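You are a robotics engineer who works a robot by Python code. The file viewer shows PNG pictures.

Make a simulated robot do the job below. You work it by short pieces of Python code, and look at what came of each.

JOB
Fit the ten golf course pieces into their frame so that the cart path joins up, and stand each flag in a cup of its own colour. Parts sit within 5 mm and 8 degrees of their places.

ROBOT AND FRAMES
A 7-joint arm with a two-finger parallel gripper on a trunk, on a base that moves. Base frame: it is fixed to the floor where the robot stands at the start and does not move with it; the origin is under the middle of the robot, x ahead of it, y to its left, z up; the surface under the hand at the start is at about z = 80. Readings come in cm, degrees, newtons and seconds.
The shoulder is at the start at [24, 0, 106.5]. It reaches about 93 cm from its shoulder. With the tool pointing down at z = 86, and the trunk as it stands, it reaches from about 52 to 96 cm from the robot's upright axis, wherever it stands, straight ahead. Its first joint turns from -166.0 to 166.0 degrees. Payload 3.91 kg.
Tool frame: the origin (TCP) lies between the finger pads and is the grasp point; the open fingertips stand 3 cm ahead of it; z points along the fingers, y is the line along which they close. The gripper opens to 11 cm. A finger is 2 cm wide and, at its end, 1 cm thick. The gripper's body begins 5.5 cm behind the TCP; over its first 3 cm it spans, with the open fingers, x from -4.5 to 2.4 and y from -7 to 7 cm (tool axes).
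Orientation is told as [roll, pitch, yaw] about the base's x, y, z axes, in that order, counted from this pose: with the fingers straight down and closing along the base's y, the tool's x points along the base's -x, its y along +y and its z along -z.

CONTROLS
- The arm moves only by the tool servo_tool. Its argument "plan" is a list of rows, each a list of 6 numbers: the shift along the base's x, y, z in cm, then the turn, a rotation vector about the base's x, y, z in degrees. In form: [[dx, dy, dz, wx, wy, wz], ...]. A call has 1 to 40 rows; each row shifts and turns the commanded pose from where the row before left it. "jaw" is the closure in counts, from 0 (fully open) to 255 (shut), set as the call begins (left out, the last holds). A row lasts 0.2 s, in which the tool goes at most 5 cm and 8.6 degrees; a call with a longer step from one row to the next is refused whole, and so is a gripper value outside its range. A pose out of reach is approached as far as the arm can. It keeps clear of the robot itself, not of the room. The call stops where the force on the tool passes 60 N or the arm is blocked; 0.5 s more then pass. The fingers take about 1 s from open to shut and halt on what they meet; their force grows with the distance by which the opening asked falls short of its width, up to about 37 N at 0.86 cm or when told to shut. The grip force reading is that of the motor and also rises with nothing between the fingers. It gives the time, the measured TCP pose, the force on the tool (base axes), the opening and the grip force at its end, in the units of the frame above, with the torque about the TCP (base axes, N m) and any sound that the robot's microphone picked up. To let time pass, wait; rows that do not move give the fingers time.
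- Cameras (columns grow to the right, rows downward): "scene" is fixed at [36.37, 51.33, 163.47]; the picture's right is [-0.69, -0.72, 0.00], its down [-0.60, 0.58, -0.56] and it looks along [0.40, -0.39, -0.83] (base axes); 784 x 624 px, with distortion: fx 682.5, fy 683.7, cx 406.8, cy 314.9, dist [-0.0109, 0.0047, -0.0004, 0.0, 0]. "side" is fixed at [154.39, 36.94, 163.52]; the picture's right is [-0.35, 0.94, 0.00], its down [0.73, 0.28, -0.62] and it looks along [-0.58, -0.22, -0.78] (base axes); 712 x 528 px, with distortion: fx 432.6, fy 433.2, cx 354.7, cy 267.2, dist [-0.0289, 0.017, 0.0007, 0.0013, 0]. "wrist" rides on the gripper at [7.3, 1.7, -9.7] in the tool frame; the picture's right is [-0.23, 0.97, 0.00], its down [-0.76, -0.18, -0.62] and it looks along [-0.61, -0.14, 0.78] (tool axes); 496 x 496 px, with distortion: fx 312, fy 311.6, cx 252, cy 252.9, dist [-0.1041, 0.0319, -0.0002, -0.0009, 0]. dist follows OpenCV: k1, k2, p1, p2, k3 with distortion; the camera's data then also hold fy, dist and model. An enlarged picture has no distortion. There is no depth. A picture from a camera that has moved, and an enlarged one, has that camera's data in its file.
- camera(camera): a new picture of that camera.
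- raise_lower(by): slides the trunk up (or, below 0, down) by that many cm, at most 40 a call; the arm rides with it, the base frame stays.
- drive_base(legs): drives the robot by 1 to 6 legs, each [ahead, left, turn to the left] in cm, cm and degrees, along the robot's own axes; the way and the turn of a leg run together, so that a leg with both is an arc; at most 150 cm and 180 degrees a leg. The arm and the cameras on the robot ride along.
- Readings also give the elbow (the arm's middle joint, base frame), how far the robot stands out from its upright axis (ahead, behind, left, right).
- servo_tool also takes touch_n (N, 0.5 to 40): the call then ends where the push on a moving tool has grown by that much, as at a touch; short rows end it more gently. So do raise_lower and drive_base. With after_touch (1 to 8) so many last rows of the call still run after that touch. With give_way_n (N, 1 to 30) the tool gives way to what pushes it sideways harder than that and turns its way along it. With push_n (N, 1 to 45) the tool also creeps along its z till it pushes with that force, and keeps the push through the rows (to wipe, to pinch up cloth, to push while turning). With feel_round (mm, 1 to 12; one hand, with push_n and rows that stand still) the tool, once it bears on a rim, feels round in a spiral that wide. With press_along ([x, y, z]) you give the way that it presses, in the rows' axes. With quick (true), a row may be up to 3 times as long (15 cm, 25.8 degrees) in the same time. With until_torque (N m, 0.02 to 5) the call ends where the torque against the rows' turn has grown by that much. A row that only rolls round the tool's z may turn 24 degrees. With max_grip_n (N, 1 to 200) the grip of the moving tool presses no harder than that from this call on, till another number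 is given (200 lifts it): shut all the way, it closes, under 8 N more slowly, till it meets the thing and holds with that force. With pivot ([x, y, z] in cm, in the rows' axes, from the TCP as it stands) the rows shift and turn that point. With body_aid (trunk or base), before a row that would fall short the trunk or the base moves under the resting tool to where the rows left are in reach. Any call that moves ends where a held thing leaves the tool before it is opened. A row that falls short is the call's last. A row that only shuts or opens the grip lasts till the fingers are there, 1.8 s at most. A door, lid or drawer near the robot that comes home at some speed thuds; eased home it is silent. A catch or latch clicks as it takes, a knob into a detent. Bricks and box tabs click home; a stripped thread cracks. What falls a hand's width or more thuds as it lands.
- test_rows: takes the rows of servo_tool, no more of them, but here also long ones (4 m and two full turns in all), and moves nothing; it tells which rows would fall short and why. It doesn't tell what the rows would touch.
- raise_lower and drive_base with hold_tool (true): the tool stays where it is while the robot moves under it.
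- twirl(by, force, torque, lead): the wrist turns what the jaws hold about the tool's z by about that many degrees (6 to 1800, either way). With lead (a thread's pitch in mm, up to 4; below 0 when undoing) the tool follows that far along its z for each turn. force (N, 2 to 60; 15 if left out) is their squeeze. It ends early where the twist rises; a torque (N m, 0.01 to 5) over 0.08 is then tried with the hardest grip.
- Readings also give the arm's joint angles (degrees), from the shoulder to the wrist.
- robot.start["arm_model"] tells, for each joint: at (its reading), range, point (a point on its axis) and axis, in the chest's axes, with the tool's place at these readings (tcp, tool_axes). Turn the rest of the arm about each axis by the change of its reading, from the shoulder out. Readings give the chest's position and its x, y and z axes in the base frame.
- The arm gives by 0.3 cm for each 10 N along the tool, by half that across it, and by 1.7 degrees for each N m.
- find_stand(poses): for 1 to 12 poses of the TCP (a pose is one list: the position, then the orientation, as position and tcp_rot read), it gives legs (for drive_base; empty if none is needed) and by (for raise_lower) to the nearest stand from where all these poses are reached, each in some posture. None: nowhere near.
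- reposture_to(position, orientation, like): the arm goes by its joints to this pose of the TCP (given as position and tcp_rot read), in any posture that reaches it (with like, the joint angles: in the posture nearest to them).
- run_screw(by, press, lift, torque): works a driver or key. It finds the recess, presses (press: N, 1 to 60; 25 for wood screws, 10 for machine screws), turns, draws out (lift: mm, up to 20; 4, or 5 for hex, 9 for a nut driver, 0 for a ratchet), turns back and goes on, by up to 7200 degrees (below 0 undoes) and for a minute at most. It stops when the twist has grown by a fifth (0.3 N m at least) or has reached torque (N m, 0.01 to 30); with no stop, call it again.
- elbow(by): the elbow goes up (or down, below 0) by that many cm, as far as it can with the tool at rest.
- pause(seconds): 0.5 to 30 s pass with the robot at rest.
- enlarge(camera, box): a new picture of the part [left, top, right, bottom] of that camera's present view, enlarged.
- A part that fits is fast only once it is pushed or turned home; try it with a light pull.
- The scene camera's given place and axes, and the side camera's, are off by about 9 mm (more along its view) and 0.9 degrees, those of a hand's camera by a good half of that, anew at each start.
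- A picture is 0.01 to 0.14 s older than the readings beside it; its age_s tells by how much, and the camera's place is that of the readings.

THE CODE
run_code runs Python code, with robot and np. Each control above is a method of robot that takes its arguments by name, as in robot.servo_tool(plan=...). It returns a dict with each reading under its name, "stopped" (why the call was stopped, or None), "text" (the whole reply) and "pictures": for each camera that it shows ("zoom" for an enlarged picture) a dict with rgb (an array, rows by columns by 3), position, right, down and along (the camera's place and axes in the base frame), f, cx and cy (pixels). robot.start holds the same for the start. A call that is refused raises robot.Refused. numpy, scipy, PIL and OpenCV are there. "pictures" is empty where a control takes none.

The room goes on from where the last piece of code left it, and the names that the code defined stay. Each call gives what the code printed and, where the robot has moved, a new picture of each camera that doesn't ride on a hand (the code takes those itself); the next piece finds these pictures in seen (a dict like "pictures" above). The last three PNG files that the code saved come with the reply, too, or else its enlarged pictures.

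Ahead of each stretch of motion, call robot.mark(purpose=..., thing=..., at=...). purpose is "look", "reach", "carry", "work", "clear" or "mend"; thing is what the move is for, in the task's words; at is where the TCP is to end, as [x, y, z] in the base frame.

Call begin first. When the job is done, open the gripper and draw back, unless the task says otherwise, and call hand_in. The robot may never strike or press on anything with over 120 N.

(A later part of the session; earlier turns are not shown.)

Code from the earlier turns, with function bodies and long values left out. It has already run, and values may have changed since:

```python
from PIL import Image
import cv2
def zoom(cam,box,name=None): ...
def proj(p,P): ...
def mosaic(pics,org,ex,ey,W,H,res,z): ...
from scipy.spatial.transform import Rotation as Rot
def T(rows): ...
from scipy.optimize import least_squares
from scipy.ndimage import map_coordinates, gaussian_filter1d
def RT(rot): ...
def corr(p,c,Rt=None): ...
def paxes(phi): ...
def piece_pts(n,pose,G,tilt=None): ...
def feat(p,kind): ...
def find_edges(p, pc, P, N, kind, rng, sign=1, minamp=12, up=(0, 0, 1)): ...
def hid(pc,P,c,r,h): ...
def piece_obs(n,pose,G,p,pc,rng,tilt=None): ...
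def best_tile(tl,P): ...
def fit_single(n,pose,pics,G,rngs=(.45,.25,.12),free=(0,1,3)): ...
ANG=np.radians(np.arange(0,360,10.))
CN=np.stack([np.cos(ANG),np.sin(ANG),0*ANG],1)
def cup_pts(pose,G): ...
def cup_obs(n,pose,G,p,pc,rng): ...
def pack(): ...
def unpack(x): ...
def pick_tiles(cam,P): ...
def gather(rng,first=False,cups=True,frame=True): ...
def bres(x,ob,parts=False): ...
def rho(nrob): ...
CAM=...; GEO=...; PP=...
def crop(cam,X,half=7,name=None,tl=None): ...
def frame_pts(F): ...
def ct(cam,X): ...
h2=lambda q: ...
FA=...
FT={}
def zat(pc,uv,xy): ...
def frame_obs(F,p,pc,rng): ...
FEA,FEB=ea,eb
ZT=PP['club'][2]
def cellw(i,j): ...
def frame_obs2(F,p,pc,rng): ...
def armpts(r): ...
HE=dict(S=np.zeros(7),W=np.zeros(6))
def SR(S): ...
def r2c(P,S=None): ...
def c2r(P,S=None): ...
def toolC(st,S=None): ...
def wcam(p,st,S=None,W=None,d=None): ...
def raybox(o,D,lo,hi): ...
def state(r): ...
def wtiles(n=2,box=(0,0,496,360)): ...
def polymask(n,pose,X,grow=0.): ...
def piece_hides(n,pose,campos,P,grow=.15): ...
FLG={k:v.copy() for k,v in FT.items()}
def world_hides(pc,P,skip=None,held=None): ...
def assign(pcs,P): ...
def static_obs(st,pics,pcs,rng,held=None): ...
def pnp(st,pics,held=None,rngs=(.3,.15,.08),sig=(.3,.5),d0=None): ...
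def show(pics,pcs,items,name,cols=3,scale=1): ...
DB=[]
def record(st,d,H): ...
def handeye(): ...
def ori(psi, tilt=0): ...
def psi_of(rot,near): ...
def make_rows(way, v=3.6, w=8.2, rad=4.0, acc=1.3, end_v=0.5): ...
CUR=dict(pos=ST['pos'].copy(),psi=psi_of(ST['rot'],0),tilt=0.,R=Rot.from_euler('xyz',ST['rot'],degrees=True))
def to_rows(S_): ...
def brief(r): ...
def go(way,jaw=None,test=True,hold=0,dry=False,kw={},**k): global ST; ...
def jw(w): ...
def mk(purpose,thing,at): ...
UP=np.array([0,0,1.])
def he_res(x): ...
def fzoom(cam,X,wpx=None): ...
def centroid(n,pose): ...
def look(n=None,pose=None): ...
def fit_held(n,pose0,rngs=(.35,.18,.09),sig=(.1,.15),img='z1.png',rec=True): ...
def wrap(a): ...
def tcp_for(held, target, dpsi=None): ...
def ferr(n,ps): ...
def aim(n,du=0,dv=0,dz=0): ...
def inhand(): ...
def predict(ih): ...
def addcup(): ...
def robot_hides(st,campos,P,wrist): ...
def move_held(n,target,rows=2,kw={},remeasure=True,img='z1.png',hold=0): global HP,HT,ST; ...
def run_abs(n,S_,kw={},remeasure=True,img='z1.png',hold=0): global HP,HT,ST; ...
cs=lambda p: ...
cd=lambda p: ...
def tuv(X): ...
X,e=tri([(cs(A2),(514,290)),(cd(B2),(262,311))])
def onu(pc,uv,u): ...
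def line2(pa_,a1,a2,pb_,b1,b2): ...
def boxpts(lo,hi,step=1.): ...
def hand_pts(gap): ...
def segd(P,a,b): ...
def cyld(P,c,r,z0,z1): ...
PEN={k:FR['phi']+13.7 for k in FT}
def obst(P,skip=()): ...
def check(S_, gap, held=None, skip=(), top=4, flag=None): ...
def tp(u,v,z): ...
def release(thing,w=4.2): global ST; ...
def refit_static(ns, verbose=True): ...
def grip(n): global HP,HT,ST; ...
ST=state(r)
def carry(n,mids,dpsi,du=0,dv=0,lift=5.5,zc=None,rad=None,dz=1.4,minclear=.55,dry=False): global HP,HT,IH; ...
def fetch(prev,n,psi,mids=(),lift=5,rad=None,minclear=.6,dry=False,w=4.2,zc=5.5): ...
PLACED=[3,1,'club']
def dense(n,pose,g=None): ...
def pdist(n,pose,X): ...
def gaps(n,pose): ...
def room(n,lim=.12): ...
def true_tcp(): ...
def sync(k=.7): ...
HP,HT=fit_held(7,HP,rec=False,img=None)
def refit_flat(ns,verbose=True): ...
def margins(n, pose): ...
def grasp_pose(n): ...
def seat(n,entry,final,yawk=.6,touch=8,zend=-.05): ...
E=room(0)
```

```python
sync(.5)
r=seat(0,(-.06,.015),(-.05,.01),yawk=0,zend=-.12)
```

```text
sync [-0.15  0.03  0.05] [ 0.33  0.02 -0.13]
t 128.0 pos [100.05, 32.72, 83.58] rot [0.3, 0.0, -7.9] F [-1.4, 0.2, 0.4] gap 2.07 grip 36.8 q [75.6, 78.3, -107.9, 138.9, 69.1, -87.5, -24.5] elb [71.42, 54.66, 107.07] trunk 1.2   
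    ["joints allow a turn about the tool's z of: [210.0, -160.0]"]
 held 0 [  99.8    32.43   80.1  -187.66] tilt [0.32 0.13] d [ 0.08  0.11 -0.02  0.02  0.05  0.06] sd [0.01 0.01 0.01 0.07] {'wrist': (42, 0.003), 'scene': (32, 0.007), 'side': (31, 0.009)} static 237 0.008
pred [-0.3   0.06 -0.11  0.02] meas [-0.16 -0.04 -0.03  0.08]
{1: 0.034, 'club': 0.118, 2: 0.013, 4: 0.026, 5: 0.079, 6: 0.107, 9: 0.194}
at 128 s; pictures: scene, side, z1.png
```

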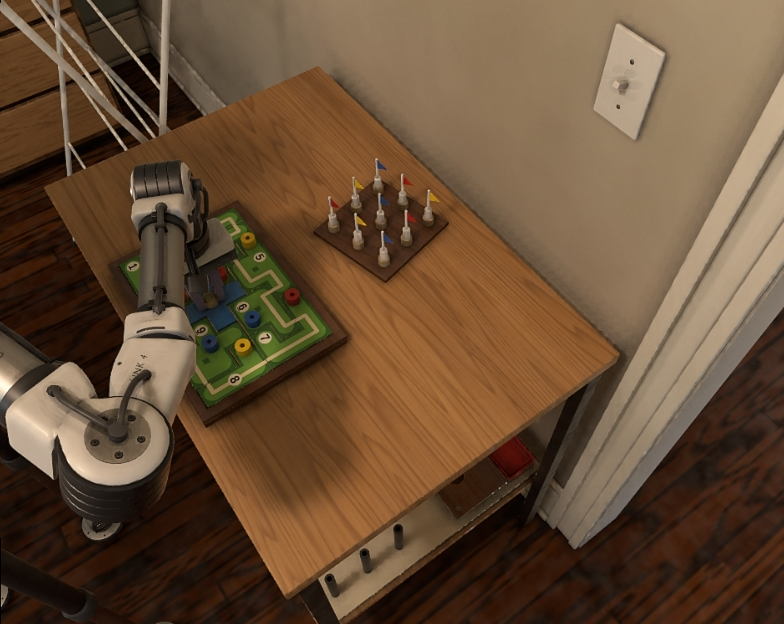

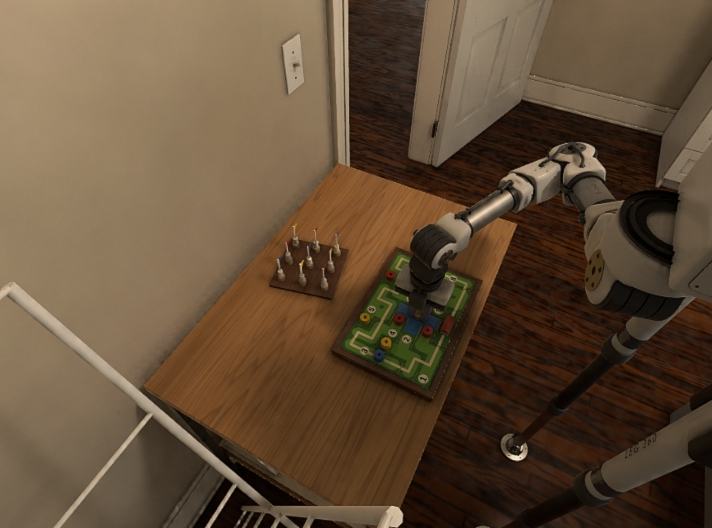

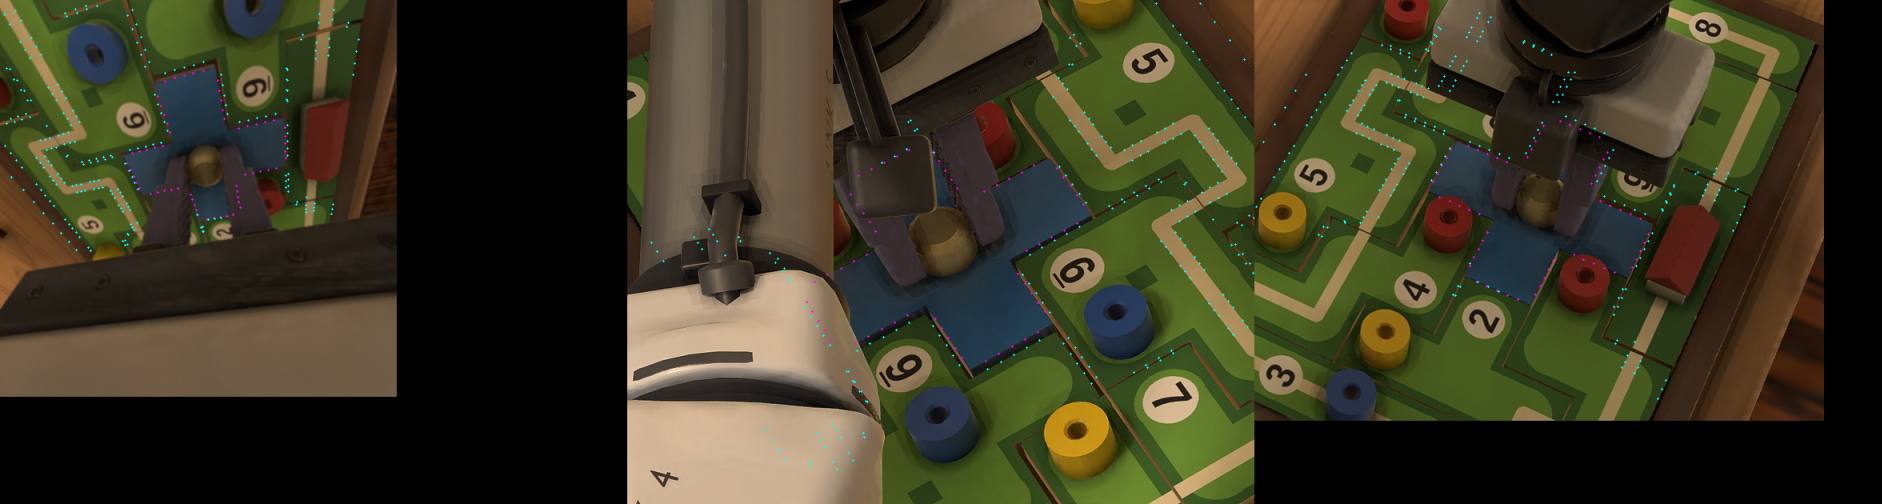

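```python
PP[0]=HP.copy();PLACED.append(0);sync()
FCOL={k:v[2] for k,v in FA.items()}
PSF=103.7;WF_=3.1
def flag_grasp(k): return c2r(np.r_[FLG[k][:2],83.55])
def fetch_flag(k,prev_thing,pre,rad,dry=False,minclear=.35):
    g=flag_grasp(k);way=list(pre)+[(np.r_[g[:2],91.3],PSF,0),(g,PSF,0)]
    S_=make_rows([(CUR['pos'],CUR['psi'],0)]+way,rad=rad);c=check(S_,WF_,top=5)
    t=T(to_rows(S_))['text'];print(len(S_),t)
    if dry:return
    assert c>minclear and 'every row' in t
    release(prev_thing,WF_)
    mk('reach','%s flag'%FCOL[k],g);r=go(way,rad=rad,test=False);assert not r['stopped']
s0=CUR['pos'].copy()
fetch_flag(('f',0),'golf course piece pond',[(s0+UP*5,CUR['psi'],0),(tp(-2,-14,91.3),PSF,0)],rad=[2.2,4,1.3])
refit_flat([0,1,2,3,4,5,6,7,8,9])
def fl_look(X):
    ST['wp']=wtiles();ST['fp']={c:fzoom(c,X,131 if c=='scene' else 118) for c in CAM};ST['wz']=zoom('wrist',[185,135,325,275])
X=FLG['f',0];fl_look(X-UP*4)
show([ST['wz']]+list(ST['fp'].values()),[wcam(ST['wz'],ST)]+[corr(p,CAM[c]) for c,p in ST['fp'].items()],[(np.array([X-UP*z for z in np.arange(0,7.6,.5)]),(255,0,255))],'z1.png')
```

```text
sync [ 0.18  0.19 -0.01] [0.32 0.01 0.03]
  clear [(('fing', ('cup', 0)), (0.35, 0)), (('fing', ('socket', ('f', 0))), (0.91, 12)), (('fing', ('flag', ('f', 0))), (0.94, 11)), (('fing', ('cup', 1)), (1.27, 0)), (('fing', ('cup', 4)), (1.32, 0))]
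13 every row is in reach
Traceback (most recent call last):
  File "code57", line 14, in <module>
    fetch_flag(('f',0),'golf course piece pond',[(s0+UP*5,CUR['psi'],0),(tp(-2,-14,91.3),PSF,0)],rad=[2.2,4,1.3])
    ~~~~~~~~~~^^^^^^^^^^^^^^^^^^^^^^^^^^^^^^^^^^^^^^^^^^^^^^^^^^^^^^^^^^^^^^^^^^^^^^^^^^^^^^^^^^^^^^^^^^^^^^^^^^^
  File "code57", line 10, in fetch_flag
    assert c>minclear and 'every row' in t
           ^^^^^^^^^^^^^^^^^^^^^^^^^^^^^^^
AssertionError
at 128 s; pictures: scene, side
```

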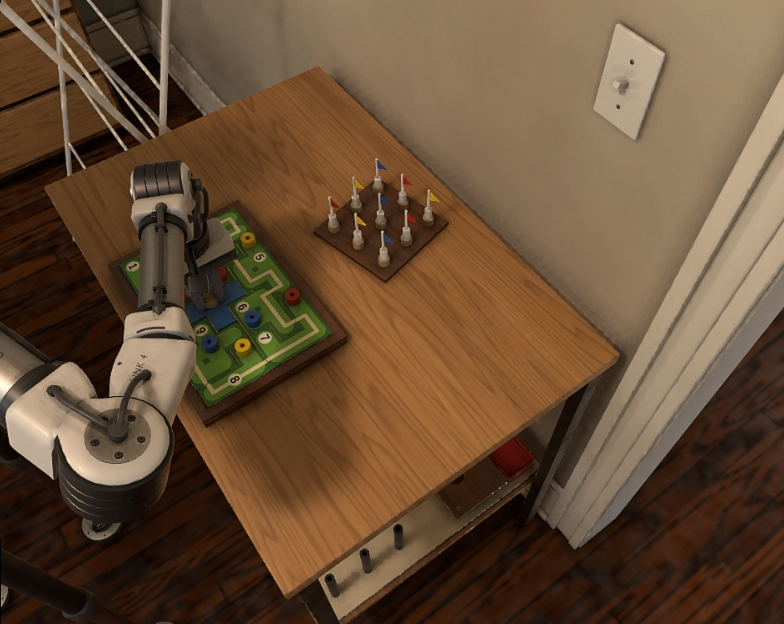

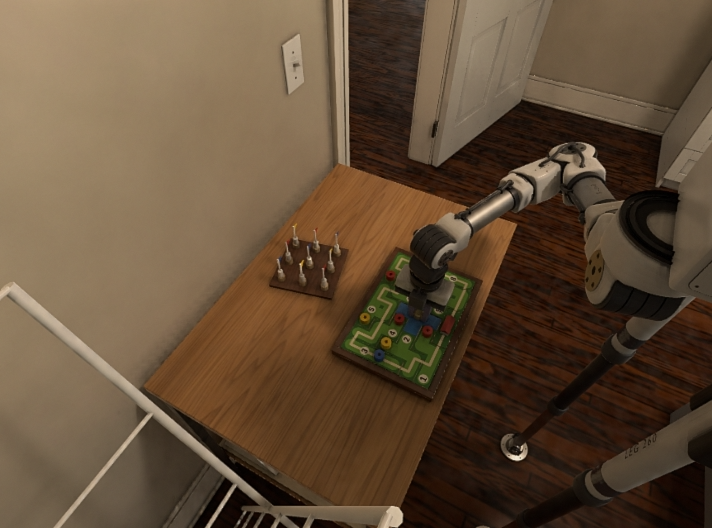

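```python
WF_=3.3
fetch_flag(('f',0),'golf course piece pond',[(s0+UP*5,CUR['psi'],0),(tp(-2,-14,91.3),PSF,0)],rad=[2.2,4,1.3],minclear=.3)
refit_flat([1,2,3,4,5,6,7,8,9])
def fl_look(X):
    ST['wp']=wtiles();ST['fp']={c:fzoom(c,X,131 if c=='scene' else 118) for c in CAM};ST['wz']=zoom('wrist',[185,135,325,275])
X=FLG['f',0];fl_look(X-UP*4)
show([ST['wz']]+list(ST['fp'].values()),[wcam(ST['wz'],ST)]+[corr(p,CAM[c]) for c,p in ST['fp'].items()],[(np.array([X-UP*z for z in np.arange(0,7.6,.5)]),(255,0,255))],'z1.png')
```

```text
clear [(('fing', ('cup', 0)), (0.45, 0)), (('fing', ('socket', ('f', 0))), (0.98, 12)), (('fing', ('flag', ('f', 0))), (1.04, 11)), (('fing', ('cup', 1)), (1.24, 0)), (('fing', ('cup', 4)), (1.28, 0))]
13 every row is in reach
t 128.7 pos [100.06, 32.72, 83.58] rot [0.3, 0.0, -7.9] F [-0.7, 0.4, -1.1] gap 3.35 grip 0.1 q [75.7, 78.3, -107.9, 138.9, 69.0, -87.5, -24.5] elb [71.42, 54.66, 107.07] trunk 1.2   
    ['mean force: [0.13, 0.15, -0.09]', "joints allow a turn about the tool's z of: [210.0, -160.0]"]
t 131.6 pos [99.25, 9.07, 83.47] rot [0.0, 0.0, 6.1] F [0.3, 0.6, -0.4] gap 3.35 grip 0.1 q [47.2, 79.0, -96.4, 93.8, 78.6, -84.4, -56.2] elb [79.06, 39.13, 108.06] trunk 1.2   
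    ["joints allow a turn about the tool's z of: [240.0, -110.0]"]
   err [-0.03 -0.15 -0.09] [0.   0.   0.13]
  piece 1 [-0.09 -0.02  0.   -0.07] [0, 73] 0.007
  piece 2 [-0.06  0.02  0.   -0.35] [5, 62] 0.006
  piece 3 [-0.06 -0.02  0.    0.19] [48, 67] 0.006
  piece 4 [-0.09  0.05  0.    0.02] [4, 74] 0.01
  piece 5 [-0.12 -0.03  0.   -0.1 ] [12, 99] 0.016
  piece 6 [-0.05 -0.08  0.    0.55] [45, 74] 0.006
  piece 7 [-0.02 -0.09  0.   -0.09] [103, 105] 0.01
  piece 8 [ 0.07 -0.07  0.    0.18] [65, 68] 0.007
  piece 9 [ 0.07  0.08  0.   -0.29] [45, 75] 0.004
at 132 s; pictures: scene, side
```

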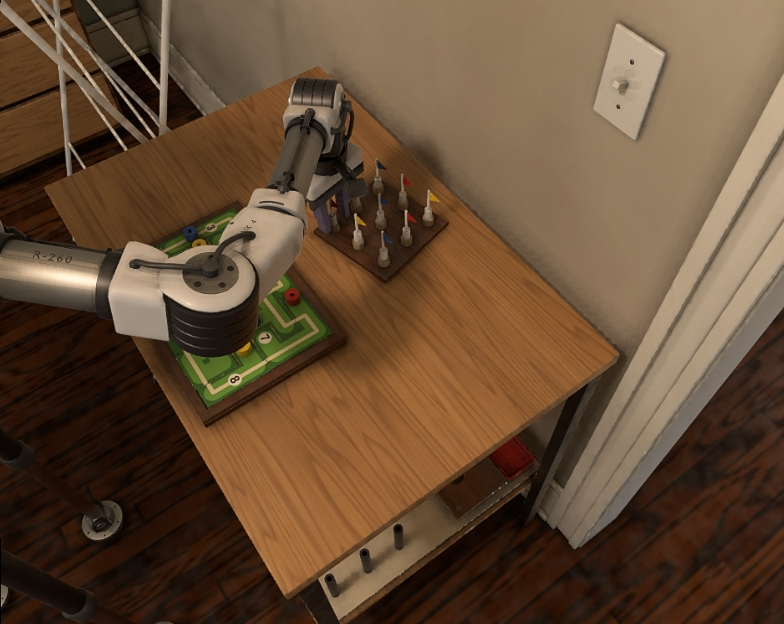

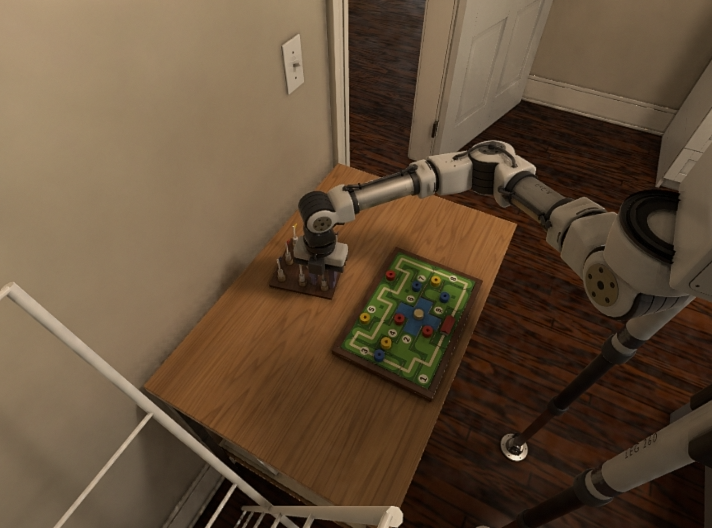

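View /workdir/runs/start0/z1.png

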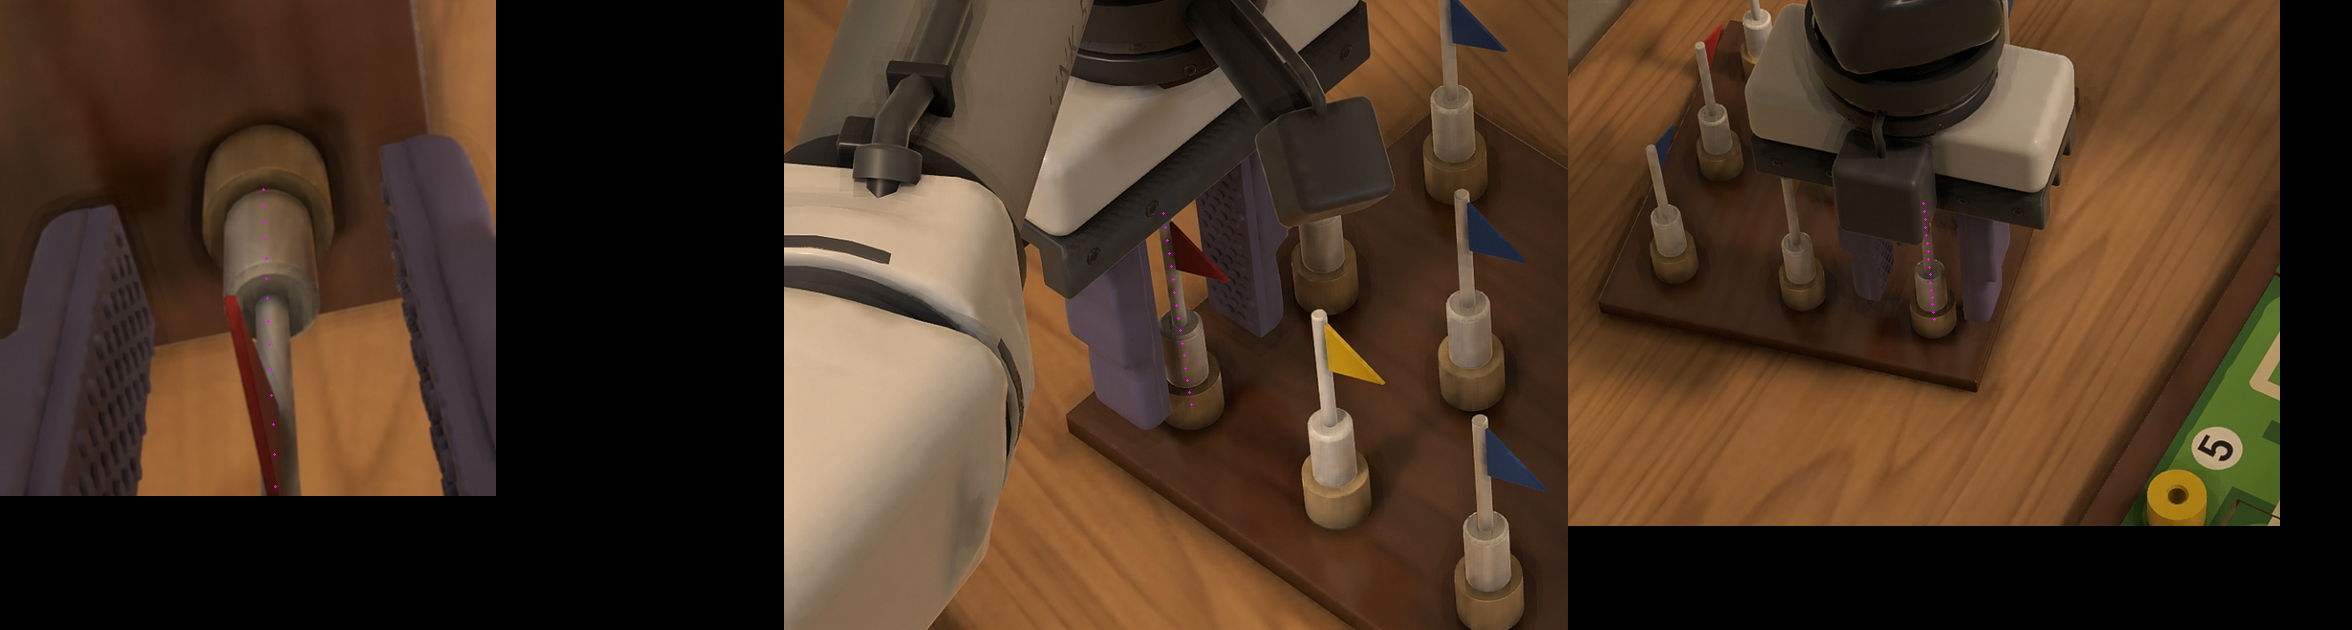

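```python
HC=1.49   # cup height over the piece's top
def cuptop(n): return np.r_[PP[n][:2],ZT+HC]
def flag_pts(B,pen,pin=1.3):
    e=paxes(pen)[0];ring=CN[::6]
    return np.r_[[B-UP*pin,B-UP*pin/2],B+ring*.6,B+UP*2.1+ring*.6,[B+UP*z for z in(3,4,5,6.35)],[B+UP*5.28+e*t for t in(1,1.7,2.3)]]
def flag_grip(k,shift=(0,0,0)):
    global ST,FB
    r=robot.servo_tool(plan=[[float(x) for x in shift]+[0.]*3]+([[0.]*6] if np.any(shift) else []),jaw=255,max_grip_n=15);ST=state(r);brief(r)
    for _ in range(2):
        if r['gripper_force']<8 or r['finger_gap']>1.5: r=robot.servo_tool(plan=[[0.]*6]*2);ST=state(r);brief(r)
    assert .8<r['finger_gap']<1.5
    CUR['pos']=CUR['pos']+np.array(shift)
    FB=np.r_[FLG[k][:2],79.89]   # sleeve bottom
    del FLG[k]
CUR['pos']=CUR['pos']+np.array([-.02,-.15,-.05])
flag_grip(('f',0),(0.02,.16,0))
def flag_carry(k,n,mids=(),lift=4.8,hover=3.0,rad=None,dry=False,pin=1.9,minclear=.5):
    global FB
    s0=CUR['pos'].copy();off=s0-c2r(FB);p=c2r(cuptop(n)+UP*hover)+off;zc=s0[2]+lift
    way=[(s0+UP*lift,PSF,0)]+[(tp(u,v,zc),PSF,0) for u,v in mids]+([(np.r_[p[:2],zc],PSF,0)] if zc-p[2]>.3 else [])+[(p,PSF,0)]
    rad=rad or [1.6]+[5]*len(mids)+[1.5]
    S_=make_rows([(CUR['pos'],CUR['psi'],0)]+way,rad=rad)
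    sv=FT.pop(k);c=check(S_,1.2,flag=flag_pts(FB,PEN[k],pin),top=5);FT[k]=sv
    t=T(to_rows(S_))['text'];print(len(S_),t,S_[:5,:3]-s0)
    if dry:return
    assert c>minclear and 'every row' in t
    mk('carry','%s flag'%FCOL[k],p-UP*hover);r=go(way,rad=rad,test=False);assert not r['stopped']
    FB=r2c(CUR['pos']-off)
flag_carry(('f',0),1,dry=True)
```

```text
t 133.0 pos [99.26, 9.27, 83.53] rot [-0.1, 0.0, 6.1] F [0.5, 0.4, -0.5] gap 1.17 grip 6.5 q [47.5, 79.0, -96.4, 94.3, 78.5, -84.4, -56.0] elb [78.88, 38.76, 108.18] trunk 1.2   
    ["joints allow a turn about the tool's z of: [240.0, -110.0]"]
t 133.5 pos [99.26, 9.28, 83.53] rot [-0.1, 0.0, 6.1] F [0.2, 0.2, 0.5] gap 1.1 grip 15.0 q [47.5, 79.0, -96.4, 94.3, 78.5, -84.4, -56.0] elb [78.88, 38.76, 108.18] trunk 1.2   
    ['mean force: [-0.09, 0.03, -0.38]', "joints allow a turn about the tool's z of: [240.0, -110.0]"]
  clear [(('flag', ('cup', 1)), (1.09, 11)), (('flag', ('cup', 4)), (1.1, 8)), (('flag', ('cup', 0)), (2.39, 9)), (('flag', 'house'), (2.6, 11)), (('fing', 'house'), (2.81, 11))]
12 would fall short: row 12 (row 12: joint 4 at its end (1 is at the shoulder); short by 0.3 cm and 0.0 degrees; the last pose is in reach with the trunk moved by -15.0 cm; with body_aid the robot looks for a place from which the rows are in reach) [[0.   0.   0.99]
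 [0.   0.   3.23]
 [0.41 2.44 4.8 ]
 [0.98 5.83 4.79]
 [1.56 9.22 4.79]]
at 134 s; pictures: scene, side
```

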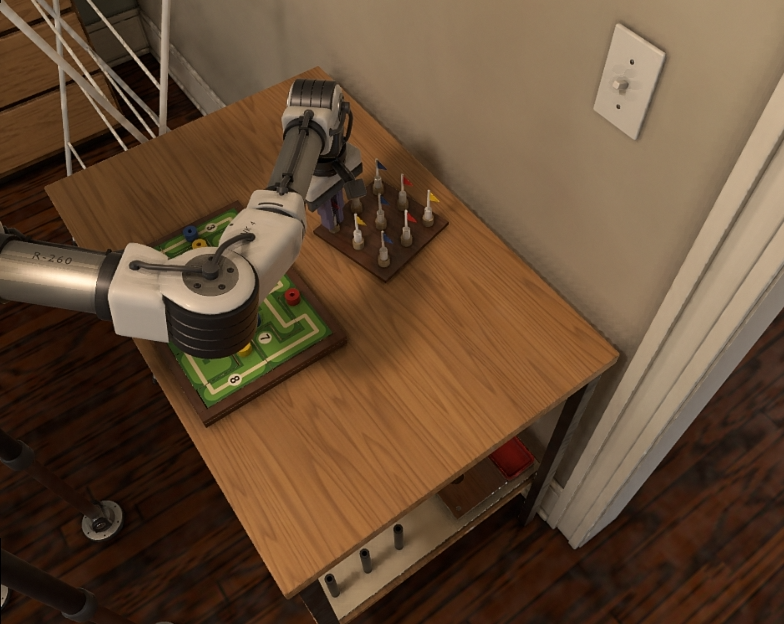

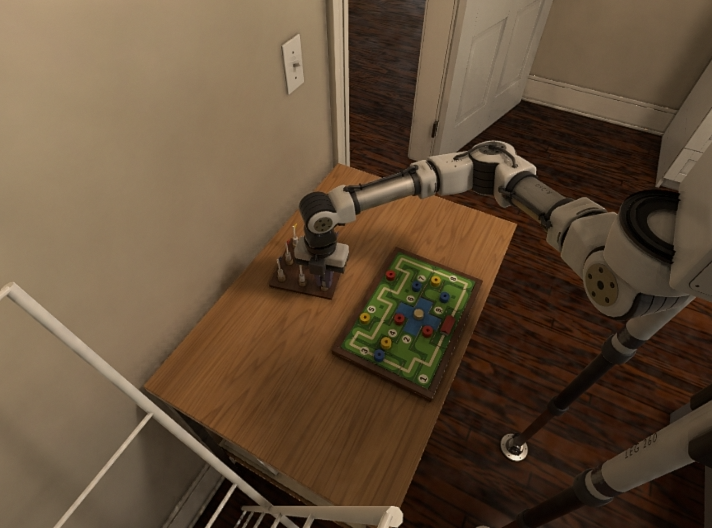

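```python
s0=CUR['pos'].copy();off=s0-c2r(FB)
mk('carry','red flag',c2r(cuptop(1))+off)
r=go([(s0+UP*4.8,PSF,0),(tp(-3.2,-7,s0[2]+4.8),PSF,0)],rad=1.6)
FB=r2c(CUR['pos']-off);fl_look(FB+UP*1.5)
d,H,nr,e=pnp(ST,ST['wp'],sig=(.1,.15));ST['d']=d;print(d,nr,e)
def fl_show(B,extra=None,name='fz.png'):
    it=[(np.array([B+UP*z for z in np.arange(-1.5,6.4,.5)]),(255,0,255))]+([(extra,(0,255,255))] if extra is not None else [])
    pics=[ST['wz']];pcs=[wcam(ST['wz'],ST,d=ST.get('d'))]
    for c,p in ST['fp'].items():
        pc=corr(p,CAM[c]);q=proj(pc,B+UP*1.5);x0=int(np.clip(q[0]-124,0,p['rgb'].shape[1]-248));y0=int(np.clip(q[1]-124,0,p['rgb'].shape[0]-248))
        pics.append(dict(rgb=cv2.resize(p['rgb'][y0:y0+248,x0:x0+248],None,fx=2,fy=2,interpolation=cv2.INTER_CUBIC)))
        pcs.append(dict(pc,f=pc['f']*2,cx=(pc['cx']-x0)*2+.5,cy=(pc['cy']-y0)*2+.5))
    show(pics,pcs,it,name)
fl_show(FB)
```

```text
t 135.8 pos [101.71, 23.77, 88.38] rot [-0.1, 0.0, 6.1] F [0.6, 1.1, -0.7] gap 1.1 grip 15.6 q [62.2, 81.5, -96.8, 126.0, 79.1, -89.4, -39.6] elb [73.73, 46.5, 109.91] trunk 1.2   
    ["joints allow a turn about the tool's z of: [220.0, -130.0]"]
   err [-0.15  0.1   0.03] [-0.1  -0.01  0.13]
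[-0.11 -0.04  0.   -0.09  0.08  0.  ] 277 0.011335991615580663
at 136 s; pictures: scene, side, fz.png
```

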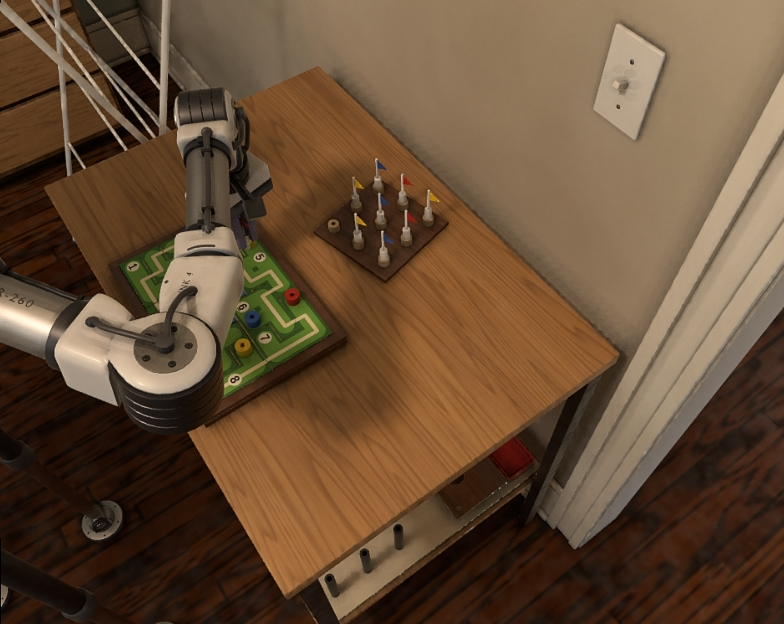

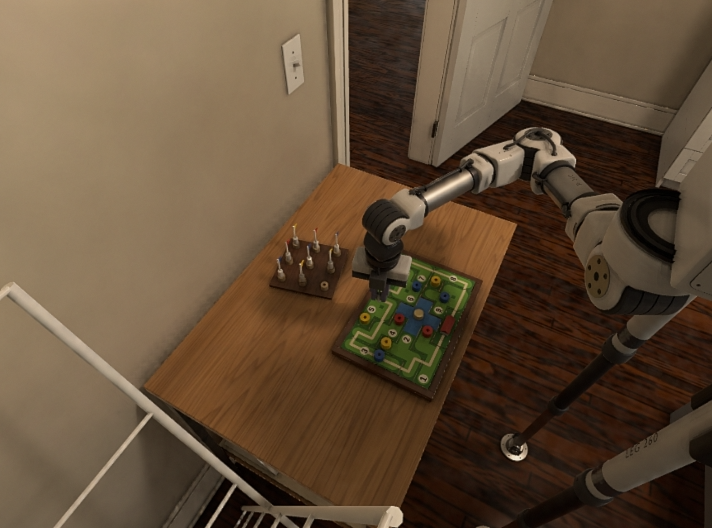

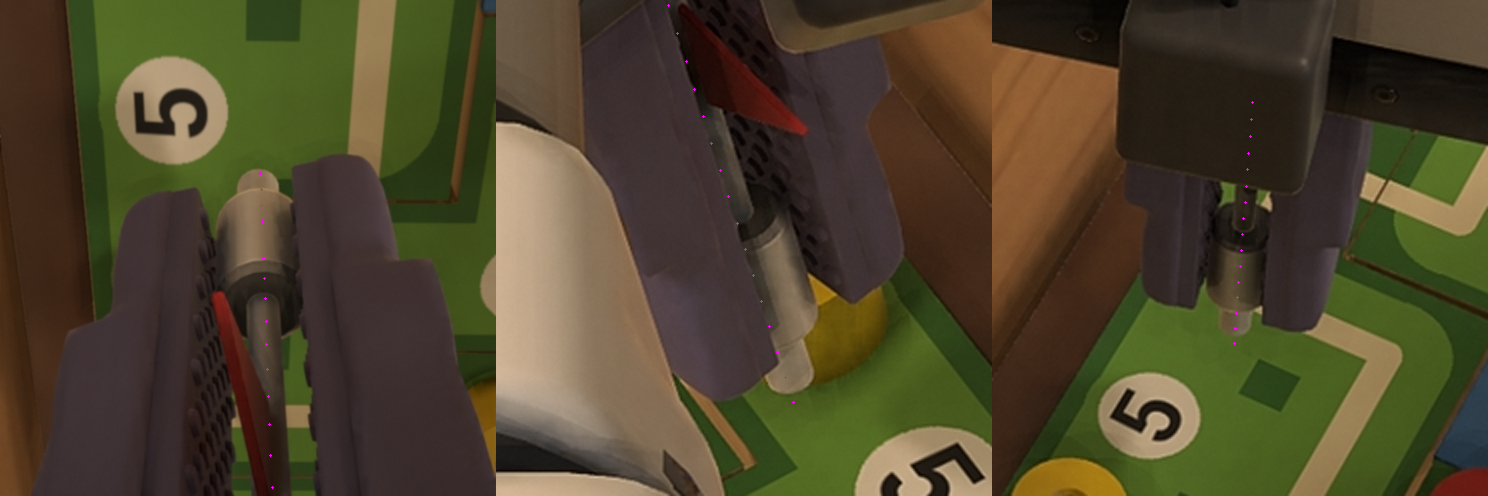

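```python
FG=dict(rp=.3,L=1.0,rs=.6,ro=.195)
def flag_samples(x,pc,G):
    B=np.asarray(x[:3]);ax=Rot.from_rotvec(np.radians([x[3],x[4],0])).apply(UP)
    v=pc['position']-B;v-=ax*(v@ax);v/=np.linalg.norm(v);s=np.cross(ax,v);P=[];N=[];K=[]
    for sg in(1,-1):
        for z in np.linspace(-G['L']+.15,-.45,4):P.append(B+ax*z+s*sg*G['rp']);N.append(s*sg);K.append(0)
        for z in np.linspace(.1,1.8,6):P.append(B+ax*z+s*sg*G['rs']);N.append(s*sg);K.append(1)
        for z in np.linspace(3,6,6):P.append(B+ax*z+s*sg*G['ro']);N.append(s*sg);K.append(2)
        for a in(8,20,32,44,56):
            n=v*np.cos(np.radians(a))+s*sg*np.sin(np.radians(a));P.append(B-ax*G['L']+n*G['rp']);N.append(n);K.append(3)
        for a in(42,52,62,72):
            n=v*np.cos(np.radians(a))+s*sg*np.sin(np.radians(a));P.append(B+n*G['rs']);N.append(n);K.append(4)
    return np.array(P),np.array(N),np.array(K),ax
def flag_edges(x,p,pc,G,rng):
    P,N,K,ax=flag_samples(x,pc,G);F=feat(p,'B');q=proj(pc,P)
    Tn=np.where((K<3)[:,None],ax,np.cross(ax,N));t=proj(pc,P+.03*Tn)-q;t/=np.linalg.norm(t,axis=1)[:,None]
    nn=np.stack([-t[:,1],t[:,0]],1);out=np.where((K<3)[:,None],N,-ax);nn*=np.sign((nn*(proj(pc,P+.03*out)-q)).sum(1))[:,None]
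    sc=((P-pc['position'])@pc['along'])/pc['f'];Rp=max(2.5,rng/np.median(sc));s=np.arange(-Rp-3,Rp+3.01,.25)
    prof=0
    for k in(-1,0,1):
        X=q[:,None,:]+s[None,:,None]*nn[:,None,:]+k*t[:,None,:];prof=prof+map_coordinates(F,[X[...,1],X[...,0]],order=1,mode='nearest')/3
    gr=-gaussian_filter1d(prof,3,axis=1,order=1);i=gr[:,12:-12].argmax(1)+12;ar=np.arange(len(P));amp=prof[ar,i-10]-prof[ar,i+10];h,w=F.shape
    ok=(amp>14)&(i>12)&(i<len(s)-13)&(q[:,0]>8)&(q[:,0]<w-8)&(q[:,1]>8)&(q[:,1]<h-8)
    return q+s[i][:,None]*nn,nn,ok,sc,P,K
def fit_flag(B0,geo=False,rngs=(.2,.1,.06),sz=.15):
    x=np.r_[B0,0,0,FG['rp'],FG['L'],FG['rs']];x0=x.copy();sg=np.r_[.2,.2,sz,.7,.7,[.05,.2,.05] if geo else [1e-4]*3]
    pics=[('wrist',ST['wz'],wcam(ST['wz'],ST,d=ST['d']))]+[(c,p,corr(p,CAM[c])) for c,p in ST['fp'].items()]
    gg=lambda x:dict(FG,rp=x[5],L=x[6],rs=x[7])
    sthid=dict(ST,gap=ST['gap']+.3)
    for rng in rngs:
        ob=[]
        for c,p,pc in pics:
            q,nn,ok,sc,P,K=flag_edges(x,p,pc,gg(x),rng);ok&=~robot_hides(sthid,pc['position'],P+.02*(pc['position']-P)/np.linalg.norm(pc['position']-P,axis=1)[:,None],c=='wrist')
            if c=='wrist':ok&=K!=2
            ok&=~world_hides(pc,P)
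            ob.append((c,pc,q,nn,ok,sc,K))
        nr=sum(o[4].sum() for o in ob);sd=max(.025,rng/4)
        def res(x): return np.concatenate([(((proj(pc,flag_samples(x,pc,gg(x))[0])-q)*nn).sum(1)*sc)[ok]/sd for c,pc,q,nn,ok,sc,K in ob]+[(x-x0)/sg])
        s=least_squares(res,x,loss=rho(nr));x=s.x
    cov=np.linalg.inv(s.jac.T@s.jac)
    print(' flag',x[:3]-B0,'tilt',x[3:5],x[5:] if geo else '','sd',np.sqrt(np.diag(cov))[:5],{o[0]:np.bincount(o[6][o[4]],minlength=5).tolist() for o in ob},'res',round(float(np.median(np.abs(s.fun[:nr])))*sd,3))
    if geo:FG.update(gg(x))
    ST['fx']=x;return x
def fl_draw(x,n=None,name='fz.png'):
    B=x[:3];pics=[ST['wz']];pcs=[wcam(ST['wz'],ST,d=ST.get('d'))]
    for c,p in ST['fp'].items():
        pc=corr(p,CAM[c]);q=proj(pc,B+UP*.5);x0=int(np.clip(q[0]-124,0,p['rgb'].shape[1]-248));y0=int(np.clip(q[1]-124,0,p['rgb'].shape[0]-248))
        pics.append(dict(rgb=cv2.resize(p['rgb'][y0:y0+248,x0:x0+248],None,fx=2,fy=2,interpolation=cv2.INTER_CUBIC)))
        pcs.append(dict(pc,f=pc['f']*2,cx=(pc['cx']-x0)*2+.5,cy=(pc['cy']-y0)*2+.5))
    ims=[]
    for p,pc in zip(pics,pcs):
        im=np.ascontiguousarray((255*(p['rgb']/255.)**.8).astype(np.uint8))
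        for q in proj(pc,flag_samples(x,pc,FG)[0]):cv2.circle(im,(int(round(q[0])),int(round(q[1]))),1,(255,0,255),-1)
        if n is not None:
            for q in proj(pc,np.r_[cuptop(n)+CN[::2]*.42,cuptop(n)+CN*GEO['rc']]):cv2.circle(im,(int(round(q[0])),int(round(q[1]))),1,(0,255,255),-1)
        ims.append(im[:496,:496])
    global NIM
    NIM+=1;Image.fromarray(np.hstack(ims)).save('fz%d.png'%NIM)
NIM=0
x=fit_flag(FB,geo=True);fl_draw(x)
p=fzoom('scene',cuptop(8),131);pc=corr(p,CAM['scene'])
im=mosaic([pc],cuptop(8)[:2]-1.5*FEA[:2]-1.5*FEB[:2],FEA[:2],FEB[:2],3,3,200,cuptop(8)[2])
for rr in(.3,.4,1.086):
    for a in ANG[::3]:cv2.circle(im,(int(300+200*rr*np.cos(a)),int(300+200*rr*np.sin(a))),1,(0,255,255),-1)
Image.fromarray(im).save('cup.png')
```

```text
flag [-0.06 -0.04  0.22] tilt [-0.12  0.18] [0.3  1.14 0.58] sd [0.01 0.01 0.06 0.33 0.62] {'wrist': [2, 0, 0, 10, 5], 'scene': [3, 1, 2, 10, 4], 'side': [4, 0, 0, 10, 0]} res 0.004
at 136 s; pictures: fz1.png, cup.png
```

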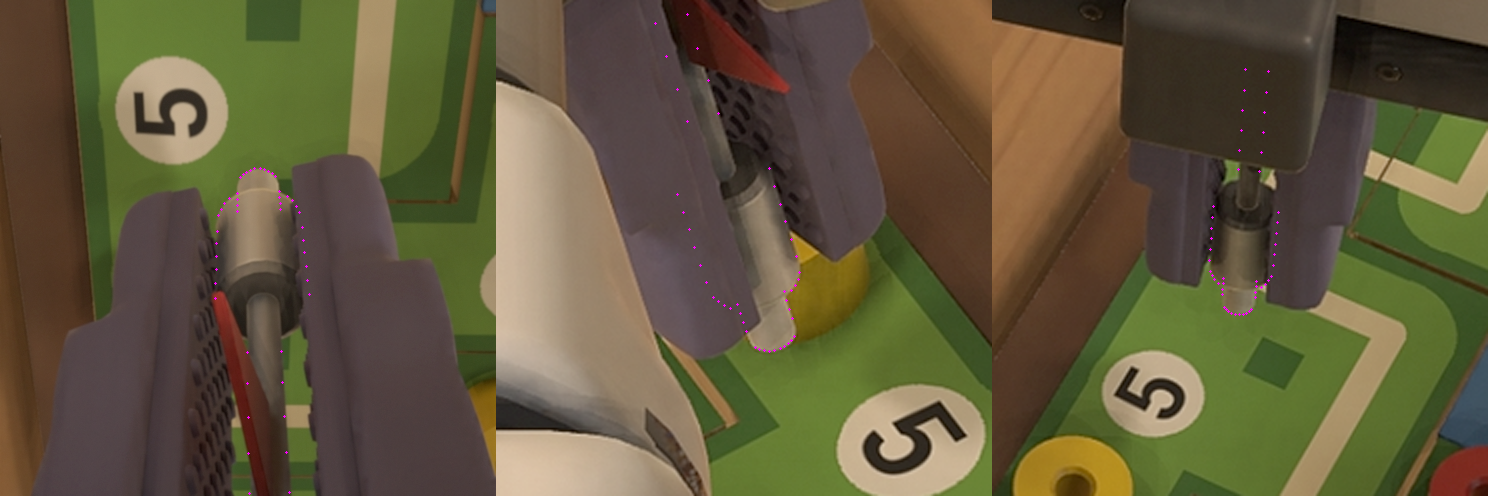

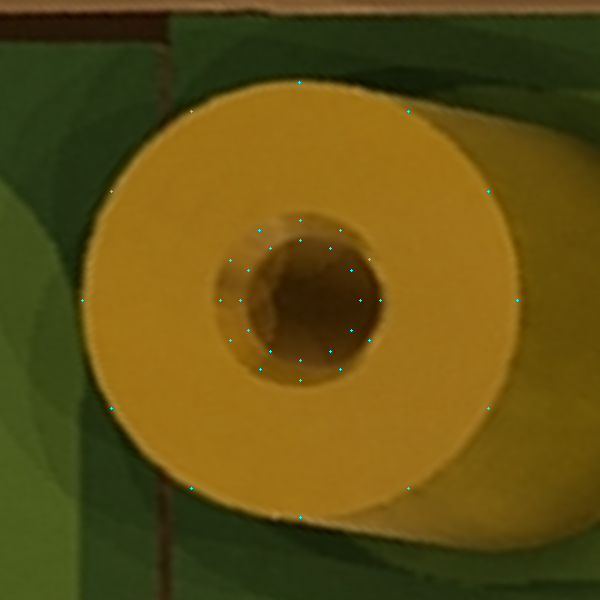

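```python
FB=x[:3].copy();BZ=80.11;HOV=1.55
def flag_pts(B,pen,pin=1.15):
    e=paxes(pen)[0];ring=CN[::6]
    return np.r_[B-UP*pin+ring*.3,B-UP*.1+ring*.6,B+UP*1.9+ring*.6,[B+UP*z for z in(3,4,5,6.15)],[B+UP*5.06+e*t for t in(1,1.7,2.3)]]
def ferr_flag(n,x=None):
    x=ST['fx'] if x is None else x
    tip=x[:3]-FG['L']*Rot.from_rotvec(np.radians([x[3],x[4],0])).apply(UP);d=tip-cuptop(n);return np.array([d@FEA,d@FEB,d[2]])
def flag_measure(n,off):
    global FB
    B=r2c(ST['pos']-off);fl_look(B+UP*.5)
    d,H,nr,e=pnp(ST,ST['wp'],sig=(.1,.15));ST['d']=d
    if H is not None and nr>60: record(ST,d,H)
    B=r2c(true_tcp()[0]-off);x=fit_flag(B);FB=x[:3].copy();fl_draw(x,n);print('  pnp',d,nr,'pin tip - cup top (u,v,z)',ferr_flag(n));return x
sync(1.)
off=CUR['pos']-c2r(FB);print(off)
p=c2r(cuptop(1)+UP*HOV)+off
way=[(p+UP*1.2-2.5*FEB,PSF,0),(p,PSF,0)]
S_=go(way,dry=True,rad=2);check(S_,1.2,flag=flag_pts(FB,PEN['f',0]))
r=go(way,rad=2);x=flag_measure(1,off)
```

```text
sync [-0.28  0.04  0.03] [-0.19  0.07  0.13]
[-0.21  0.09  3.44]
7 every row is in reach
  clear [(('flag', ('cup', 1)), (0.39, 6)), (('fing', 'house'), (1.29, 6)), (('flag', ('cup', 4)), (1.73, 3)), (('fing', ('cup', 1)), (1.97, 6))]
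t 137.5 pos [103.82, 35.7, 86.65] rot [-0.1, 0.0, 6.1] F [-0.1, -0.1, 0.1] gap 1.1 grip 15.4 q [72.3, 80.1, -106.1, 146.6, 71.2, -89.4, -28.2] elb [71.7, 52.41, 108.75] trunk 1.2   
    ["joints allow a turn about the tool's z of: [210.0, -150.0]"]
   err [ 0.3  -0.03  0.03] [-0.1  -0.01  0.13]
 flag [-0.11  0.18  0.12] tilt [-0.09 -0.17]  sd [0.02 0.01 0.03 0.54 0.57] {'wrist': [1, 0, 0, 3, 3], 'scene': [1, 0, 0, 1, 2], 'side': [4, 0, 0, 10, 5]} res 0.005
  pnp [ 0.   -0.06  0.04 -0.08  0.03  0.07] 329 pin tip - cup top (u,v,z) [-0.18  0.11  0.59]
at 138 s; pictures: scene, side, fz2.png
```

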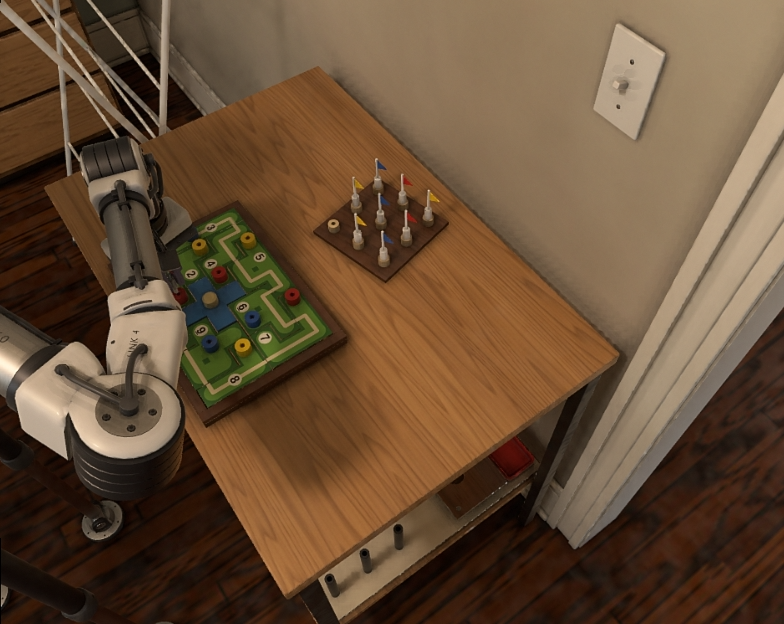

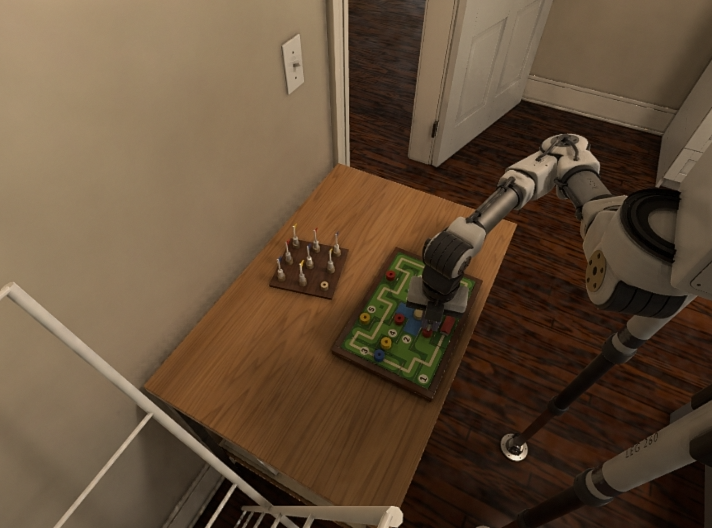

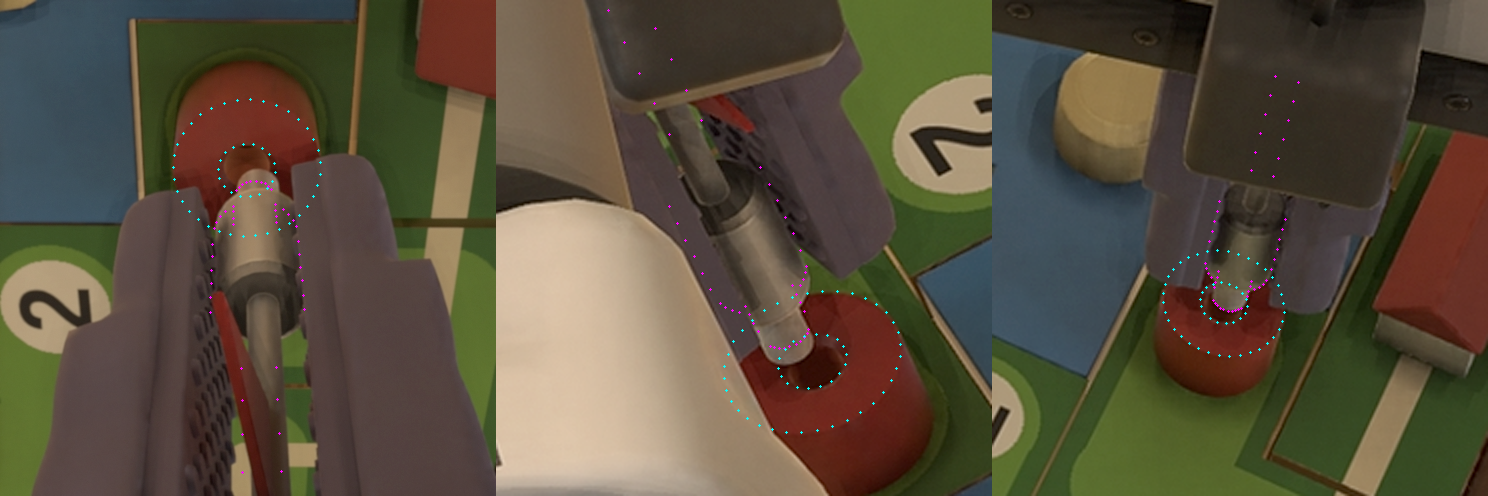

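```python
def tool_from_pic(p):
    A=np.array([p['right'],p['down'],p['along']]).T;R_=A@A_TOOL.T;return p['position']-R_@C_TOOL,R_
p=robot.start['pictures']['wrist'];R0_=RT(robot.start['tcp_rot'])
A_TOOL=R0_.T@np.array([p['right'],p['down'],p['along']]).T;C_TOOL=R0_.T@(p['position']-np.array(robot.start['position']));print(C_TOOL)
print(ST['pos'],[tool_from_pic(p)[0] for p in ST['wp']+[ST['wz']]])
print(np.array([e['st']['pos']-tool_from_pic(e['p'])[0] for e in DB]).round(2).T)
```

```text
[ 7.18  1.68 -9.82]
[103.82  35.7   86.65] [array([103.72,  35.9 ,  86.52]), array([103.72,  35.9 ,  86.52]), array([103.72,  35.9 ,  86.52]), array([103.72,  35.9 ,  86.52]), array([103.72,  35.9 ,  86.52]), array([103.72,  35.9 ,  86.52]), array([103.72,  35.9 ,  86.52])]
[[-0.1  -0.09 -0.13 -0.21 -0.15  0.01 -0.02  0.06  0.   -0.   -0.01  0.17  0.12  0.03 -0.02  0.11 -0.01  0.1  -0.1  -0.01 -0.02 -0.06 -0.14  0.05 -0.04  0.19
   0.1   0.1   0.1  -0.01  0.13  0.03  0.13 -0.02  0.14 -0.02  0.14  0.1 ]
 [-0.27 -0.03 -0.19 -0.19 -0.28 -0.06 -0.13 -0.18  0.01  0.17 -0.19  0.06  0.01  0.02  0.06  0.04  0.06 -0.03 -0.17 -0.05 -0.01 -0.07  0.04 -0.14  0.02  0.2
   0.01  0.05 -0.04 -0.16 -0.13 -0.2   0.02 -0.01 -0.13 -0.1   0.12 -0.2 ]
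 [ 0.01  0.22 -0.11  0.02  0.02  0.12  0.02 -0.06 -0.02  0.07  0.18 -0.01  0.07  0.12  0.05  0.03  0.04  0.02 -0.07  0.06  0.09  0.07  0.03  0.    0.18 -0.05
   0.26  0.1   0.03  0.12  0.02  0.18  0.19  0.06  0.05  0.16  0.04  0.13]]
at 138 s; pictures: none, as the robot has not moved
```

```python
A_TOOL=Rot.from_matrix([e['st']['R'].T@np.array([e['p']['right'],e['p']['down'],e['p']['along']]).T for e in DB]).mean().as_matrix()
C_TOOL=np.mean([e['st']['R'].T@(e['p']['position']-e['st']['pos']) for e in DB],0);print(C_TOOL)
def true_tool():
    p=ST['wp'][0];t,R_=tool_from_pic(p);t=r2c(t);R_=SR(HE['S'])@R_;cam=wcam(p,ST)['position'];d=ST['d']
    M=Rot.from_rotvec(np.radians(d[3:])).as_matrix();return cam+d[:3]+M@(t-cam),M@R_
def true_tcp():
    t,R_=true_tool();return c2r(t),Rot.from_matrix(SR(HE['S']).T@R_@np.diag([-1.,1,-1]))
import io,contextlib
FIH=np.array([0,0,3.4])
def flag_fit_multi(n):
    global FB,FIH
    t,Rt=true_tool();best=None
    for dx in(0,-.2,.2):
        for dz in(0,-.15,.15):
            with contextlib.redirect_stdout(io.StringIO()): x=fit_flag(t+Rt@(FIH+[dx,0,dz]),rngs=(.14,.08))
            sc_=0
            for p,pc in[(ST['wz'],wcam(ST['wz'],ST,d=ST['d']))]+[(p,corr(p,CAM[c])) for c,p in ST['fp'].items()]:
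                q,nn,ok,sc,P,K=flag_edges(x,p,pc,FG,.06);e=((proj(pc,P)-q)*nn).sum(1)*sc;sc_+=(np.exp(-(e/.025)**2)*ok*np.where(K==3,2,1)).sum()
            if best is None or sc_>best[0]:best=(sc_,x)
    x=fit_flag(best[1][:3],rngs=(.08,.05));FB=x[:3].copy();FIH=(FB-t)@Rt;fl_draw(x,n)
    print('  score',round(best[0],1),'in hand',FIH,'pin tip - cup top (u,v,z)',ferr_flag(n));return x
def flag_measure(n):
    t,Rt=toolC(ST);fl_look(t+Rt@FIH+UP*.5)
    d,H,nr,e=pnp(ST,ST['wp'],sig=(.1,.15));ST['d']=d;print('  pnp',d,nr,round(e,3))
    if H is not None and nr>60: record(ST,d,H)
    return flag_fit_multi(n)
x=flag_fit_multi(1);print(true_tcp()[0],CUR['pos'])
```

```text
[ 7.27  1.71 -9.76]
 flag [-0.01  0.    0.02] tilt [0.18 0.48]  sd [0.01 0.01 0.02 0.54 0.57] {'wrist': [3, 1, 0, 10, 4], 'scene': [3, 1, 0, 10, 4], 'side': [5, 0, 0, 10, 4]} res 0.01
  score 66.1 in hand [-0.01 -0.02  3.41] pin tip - cup top (u,v,z) [-0.07  0.15  0.42]
[103.82  35.81  86.62] [103.52  35.73  86.62]
at 138 s; pictures: fz3.png
```

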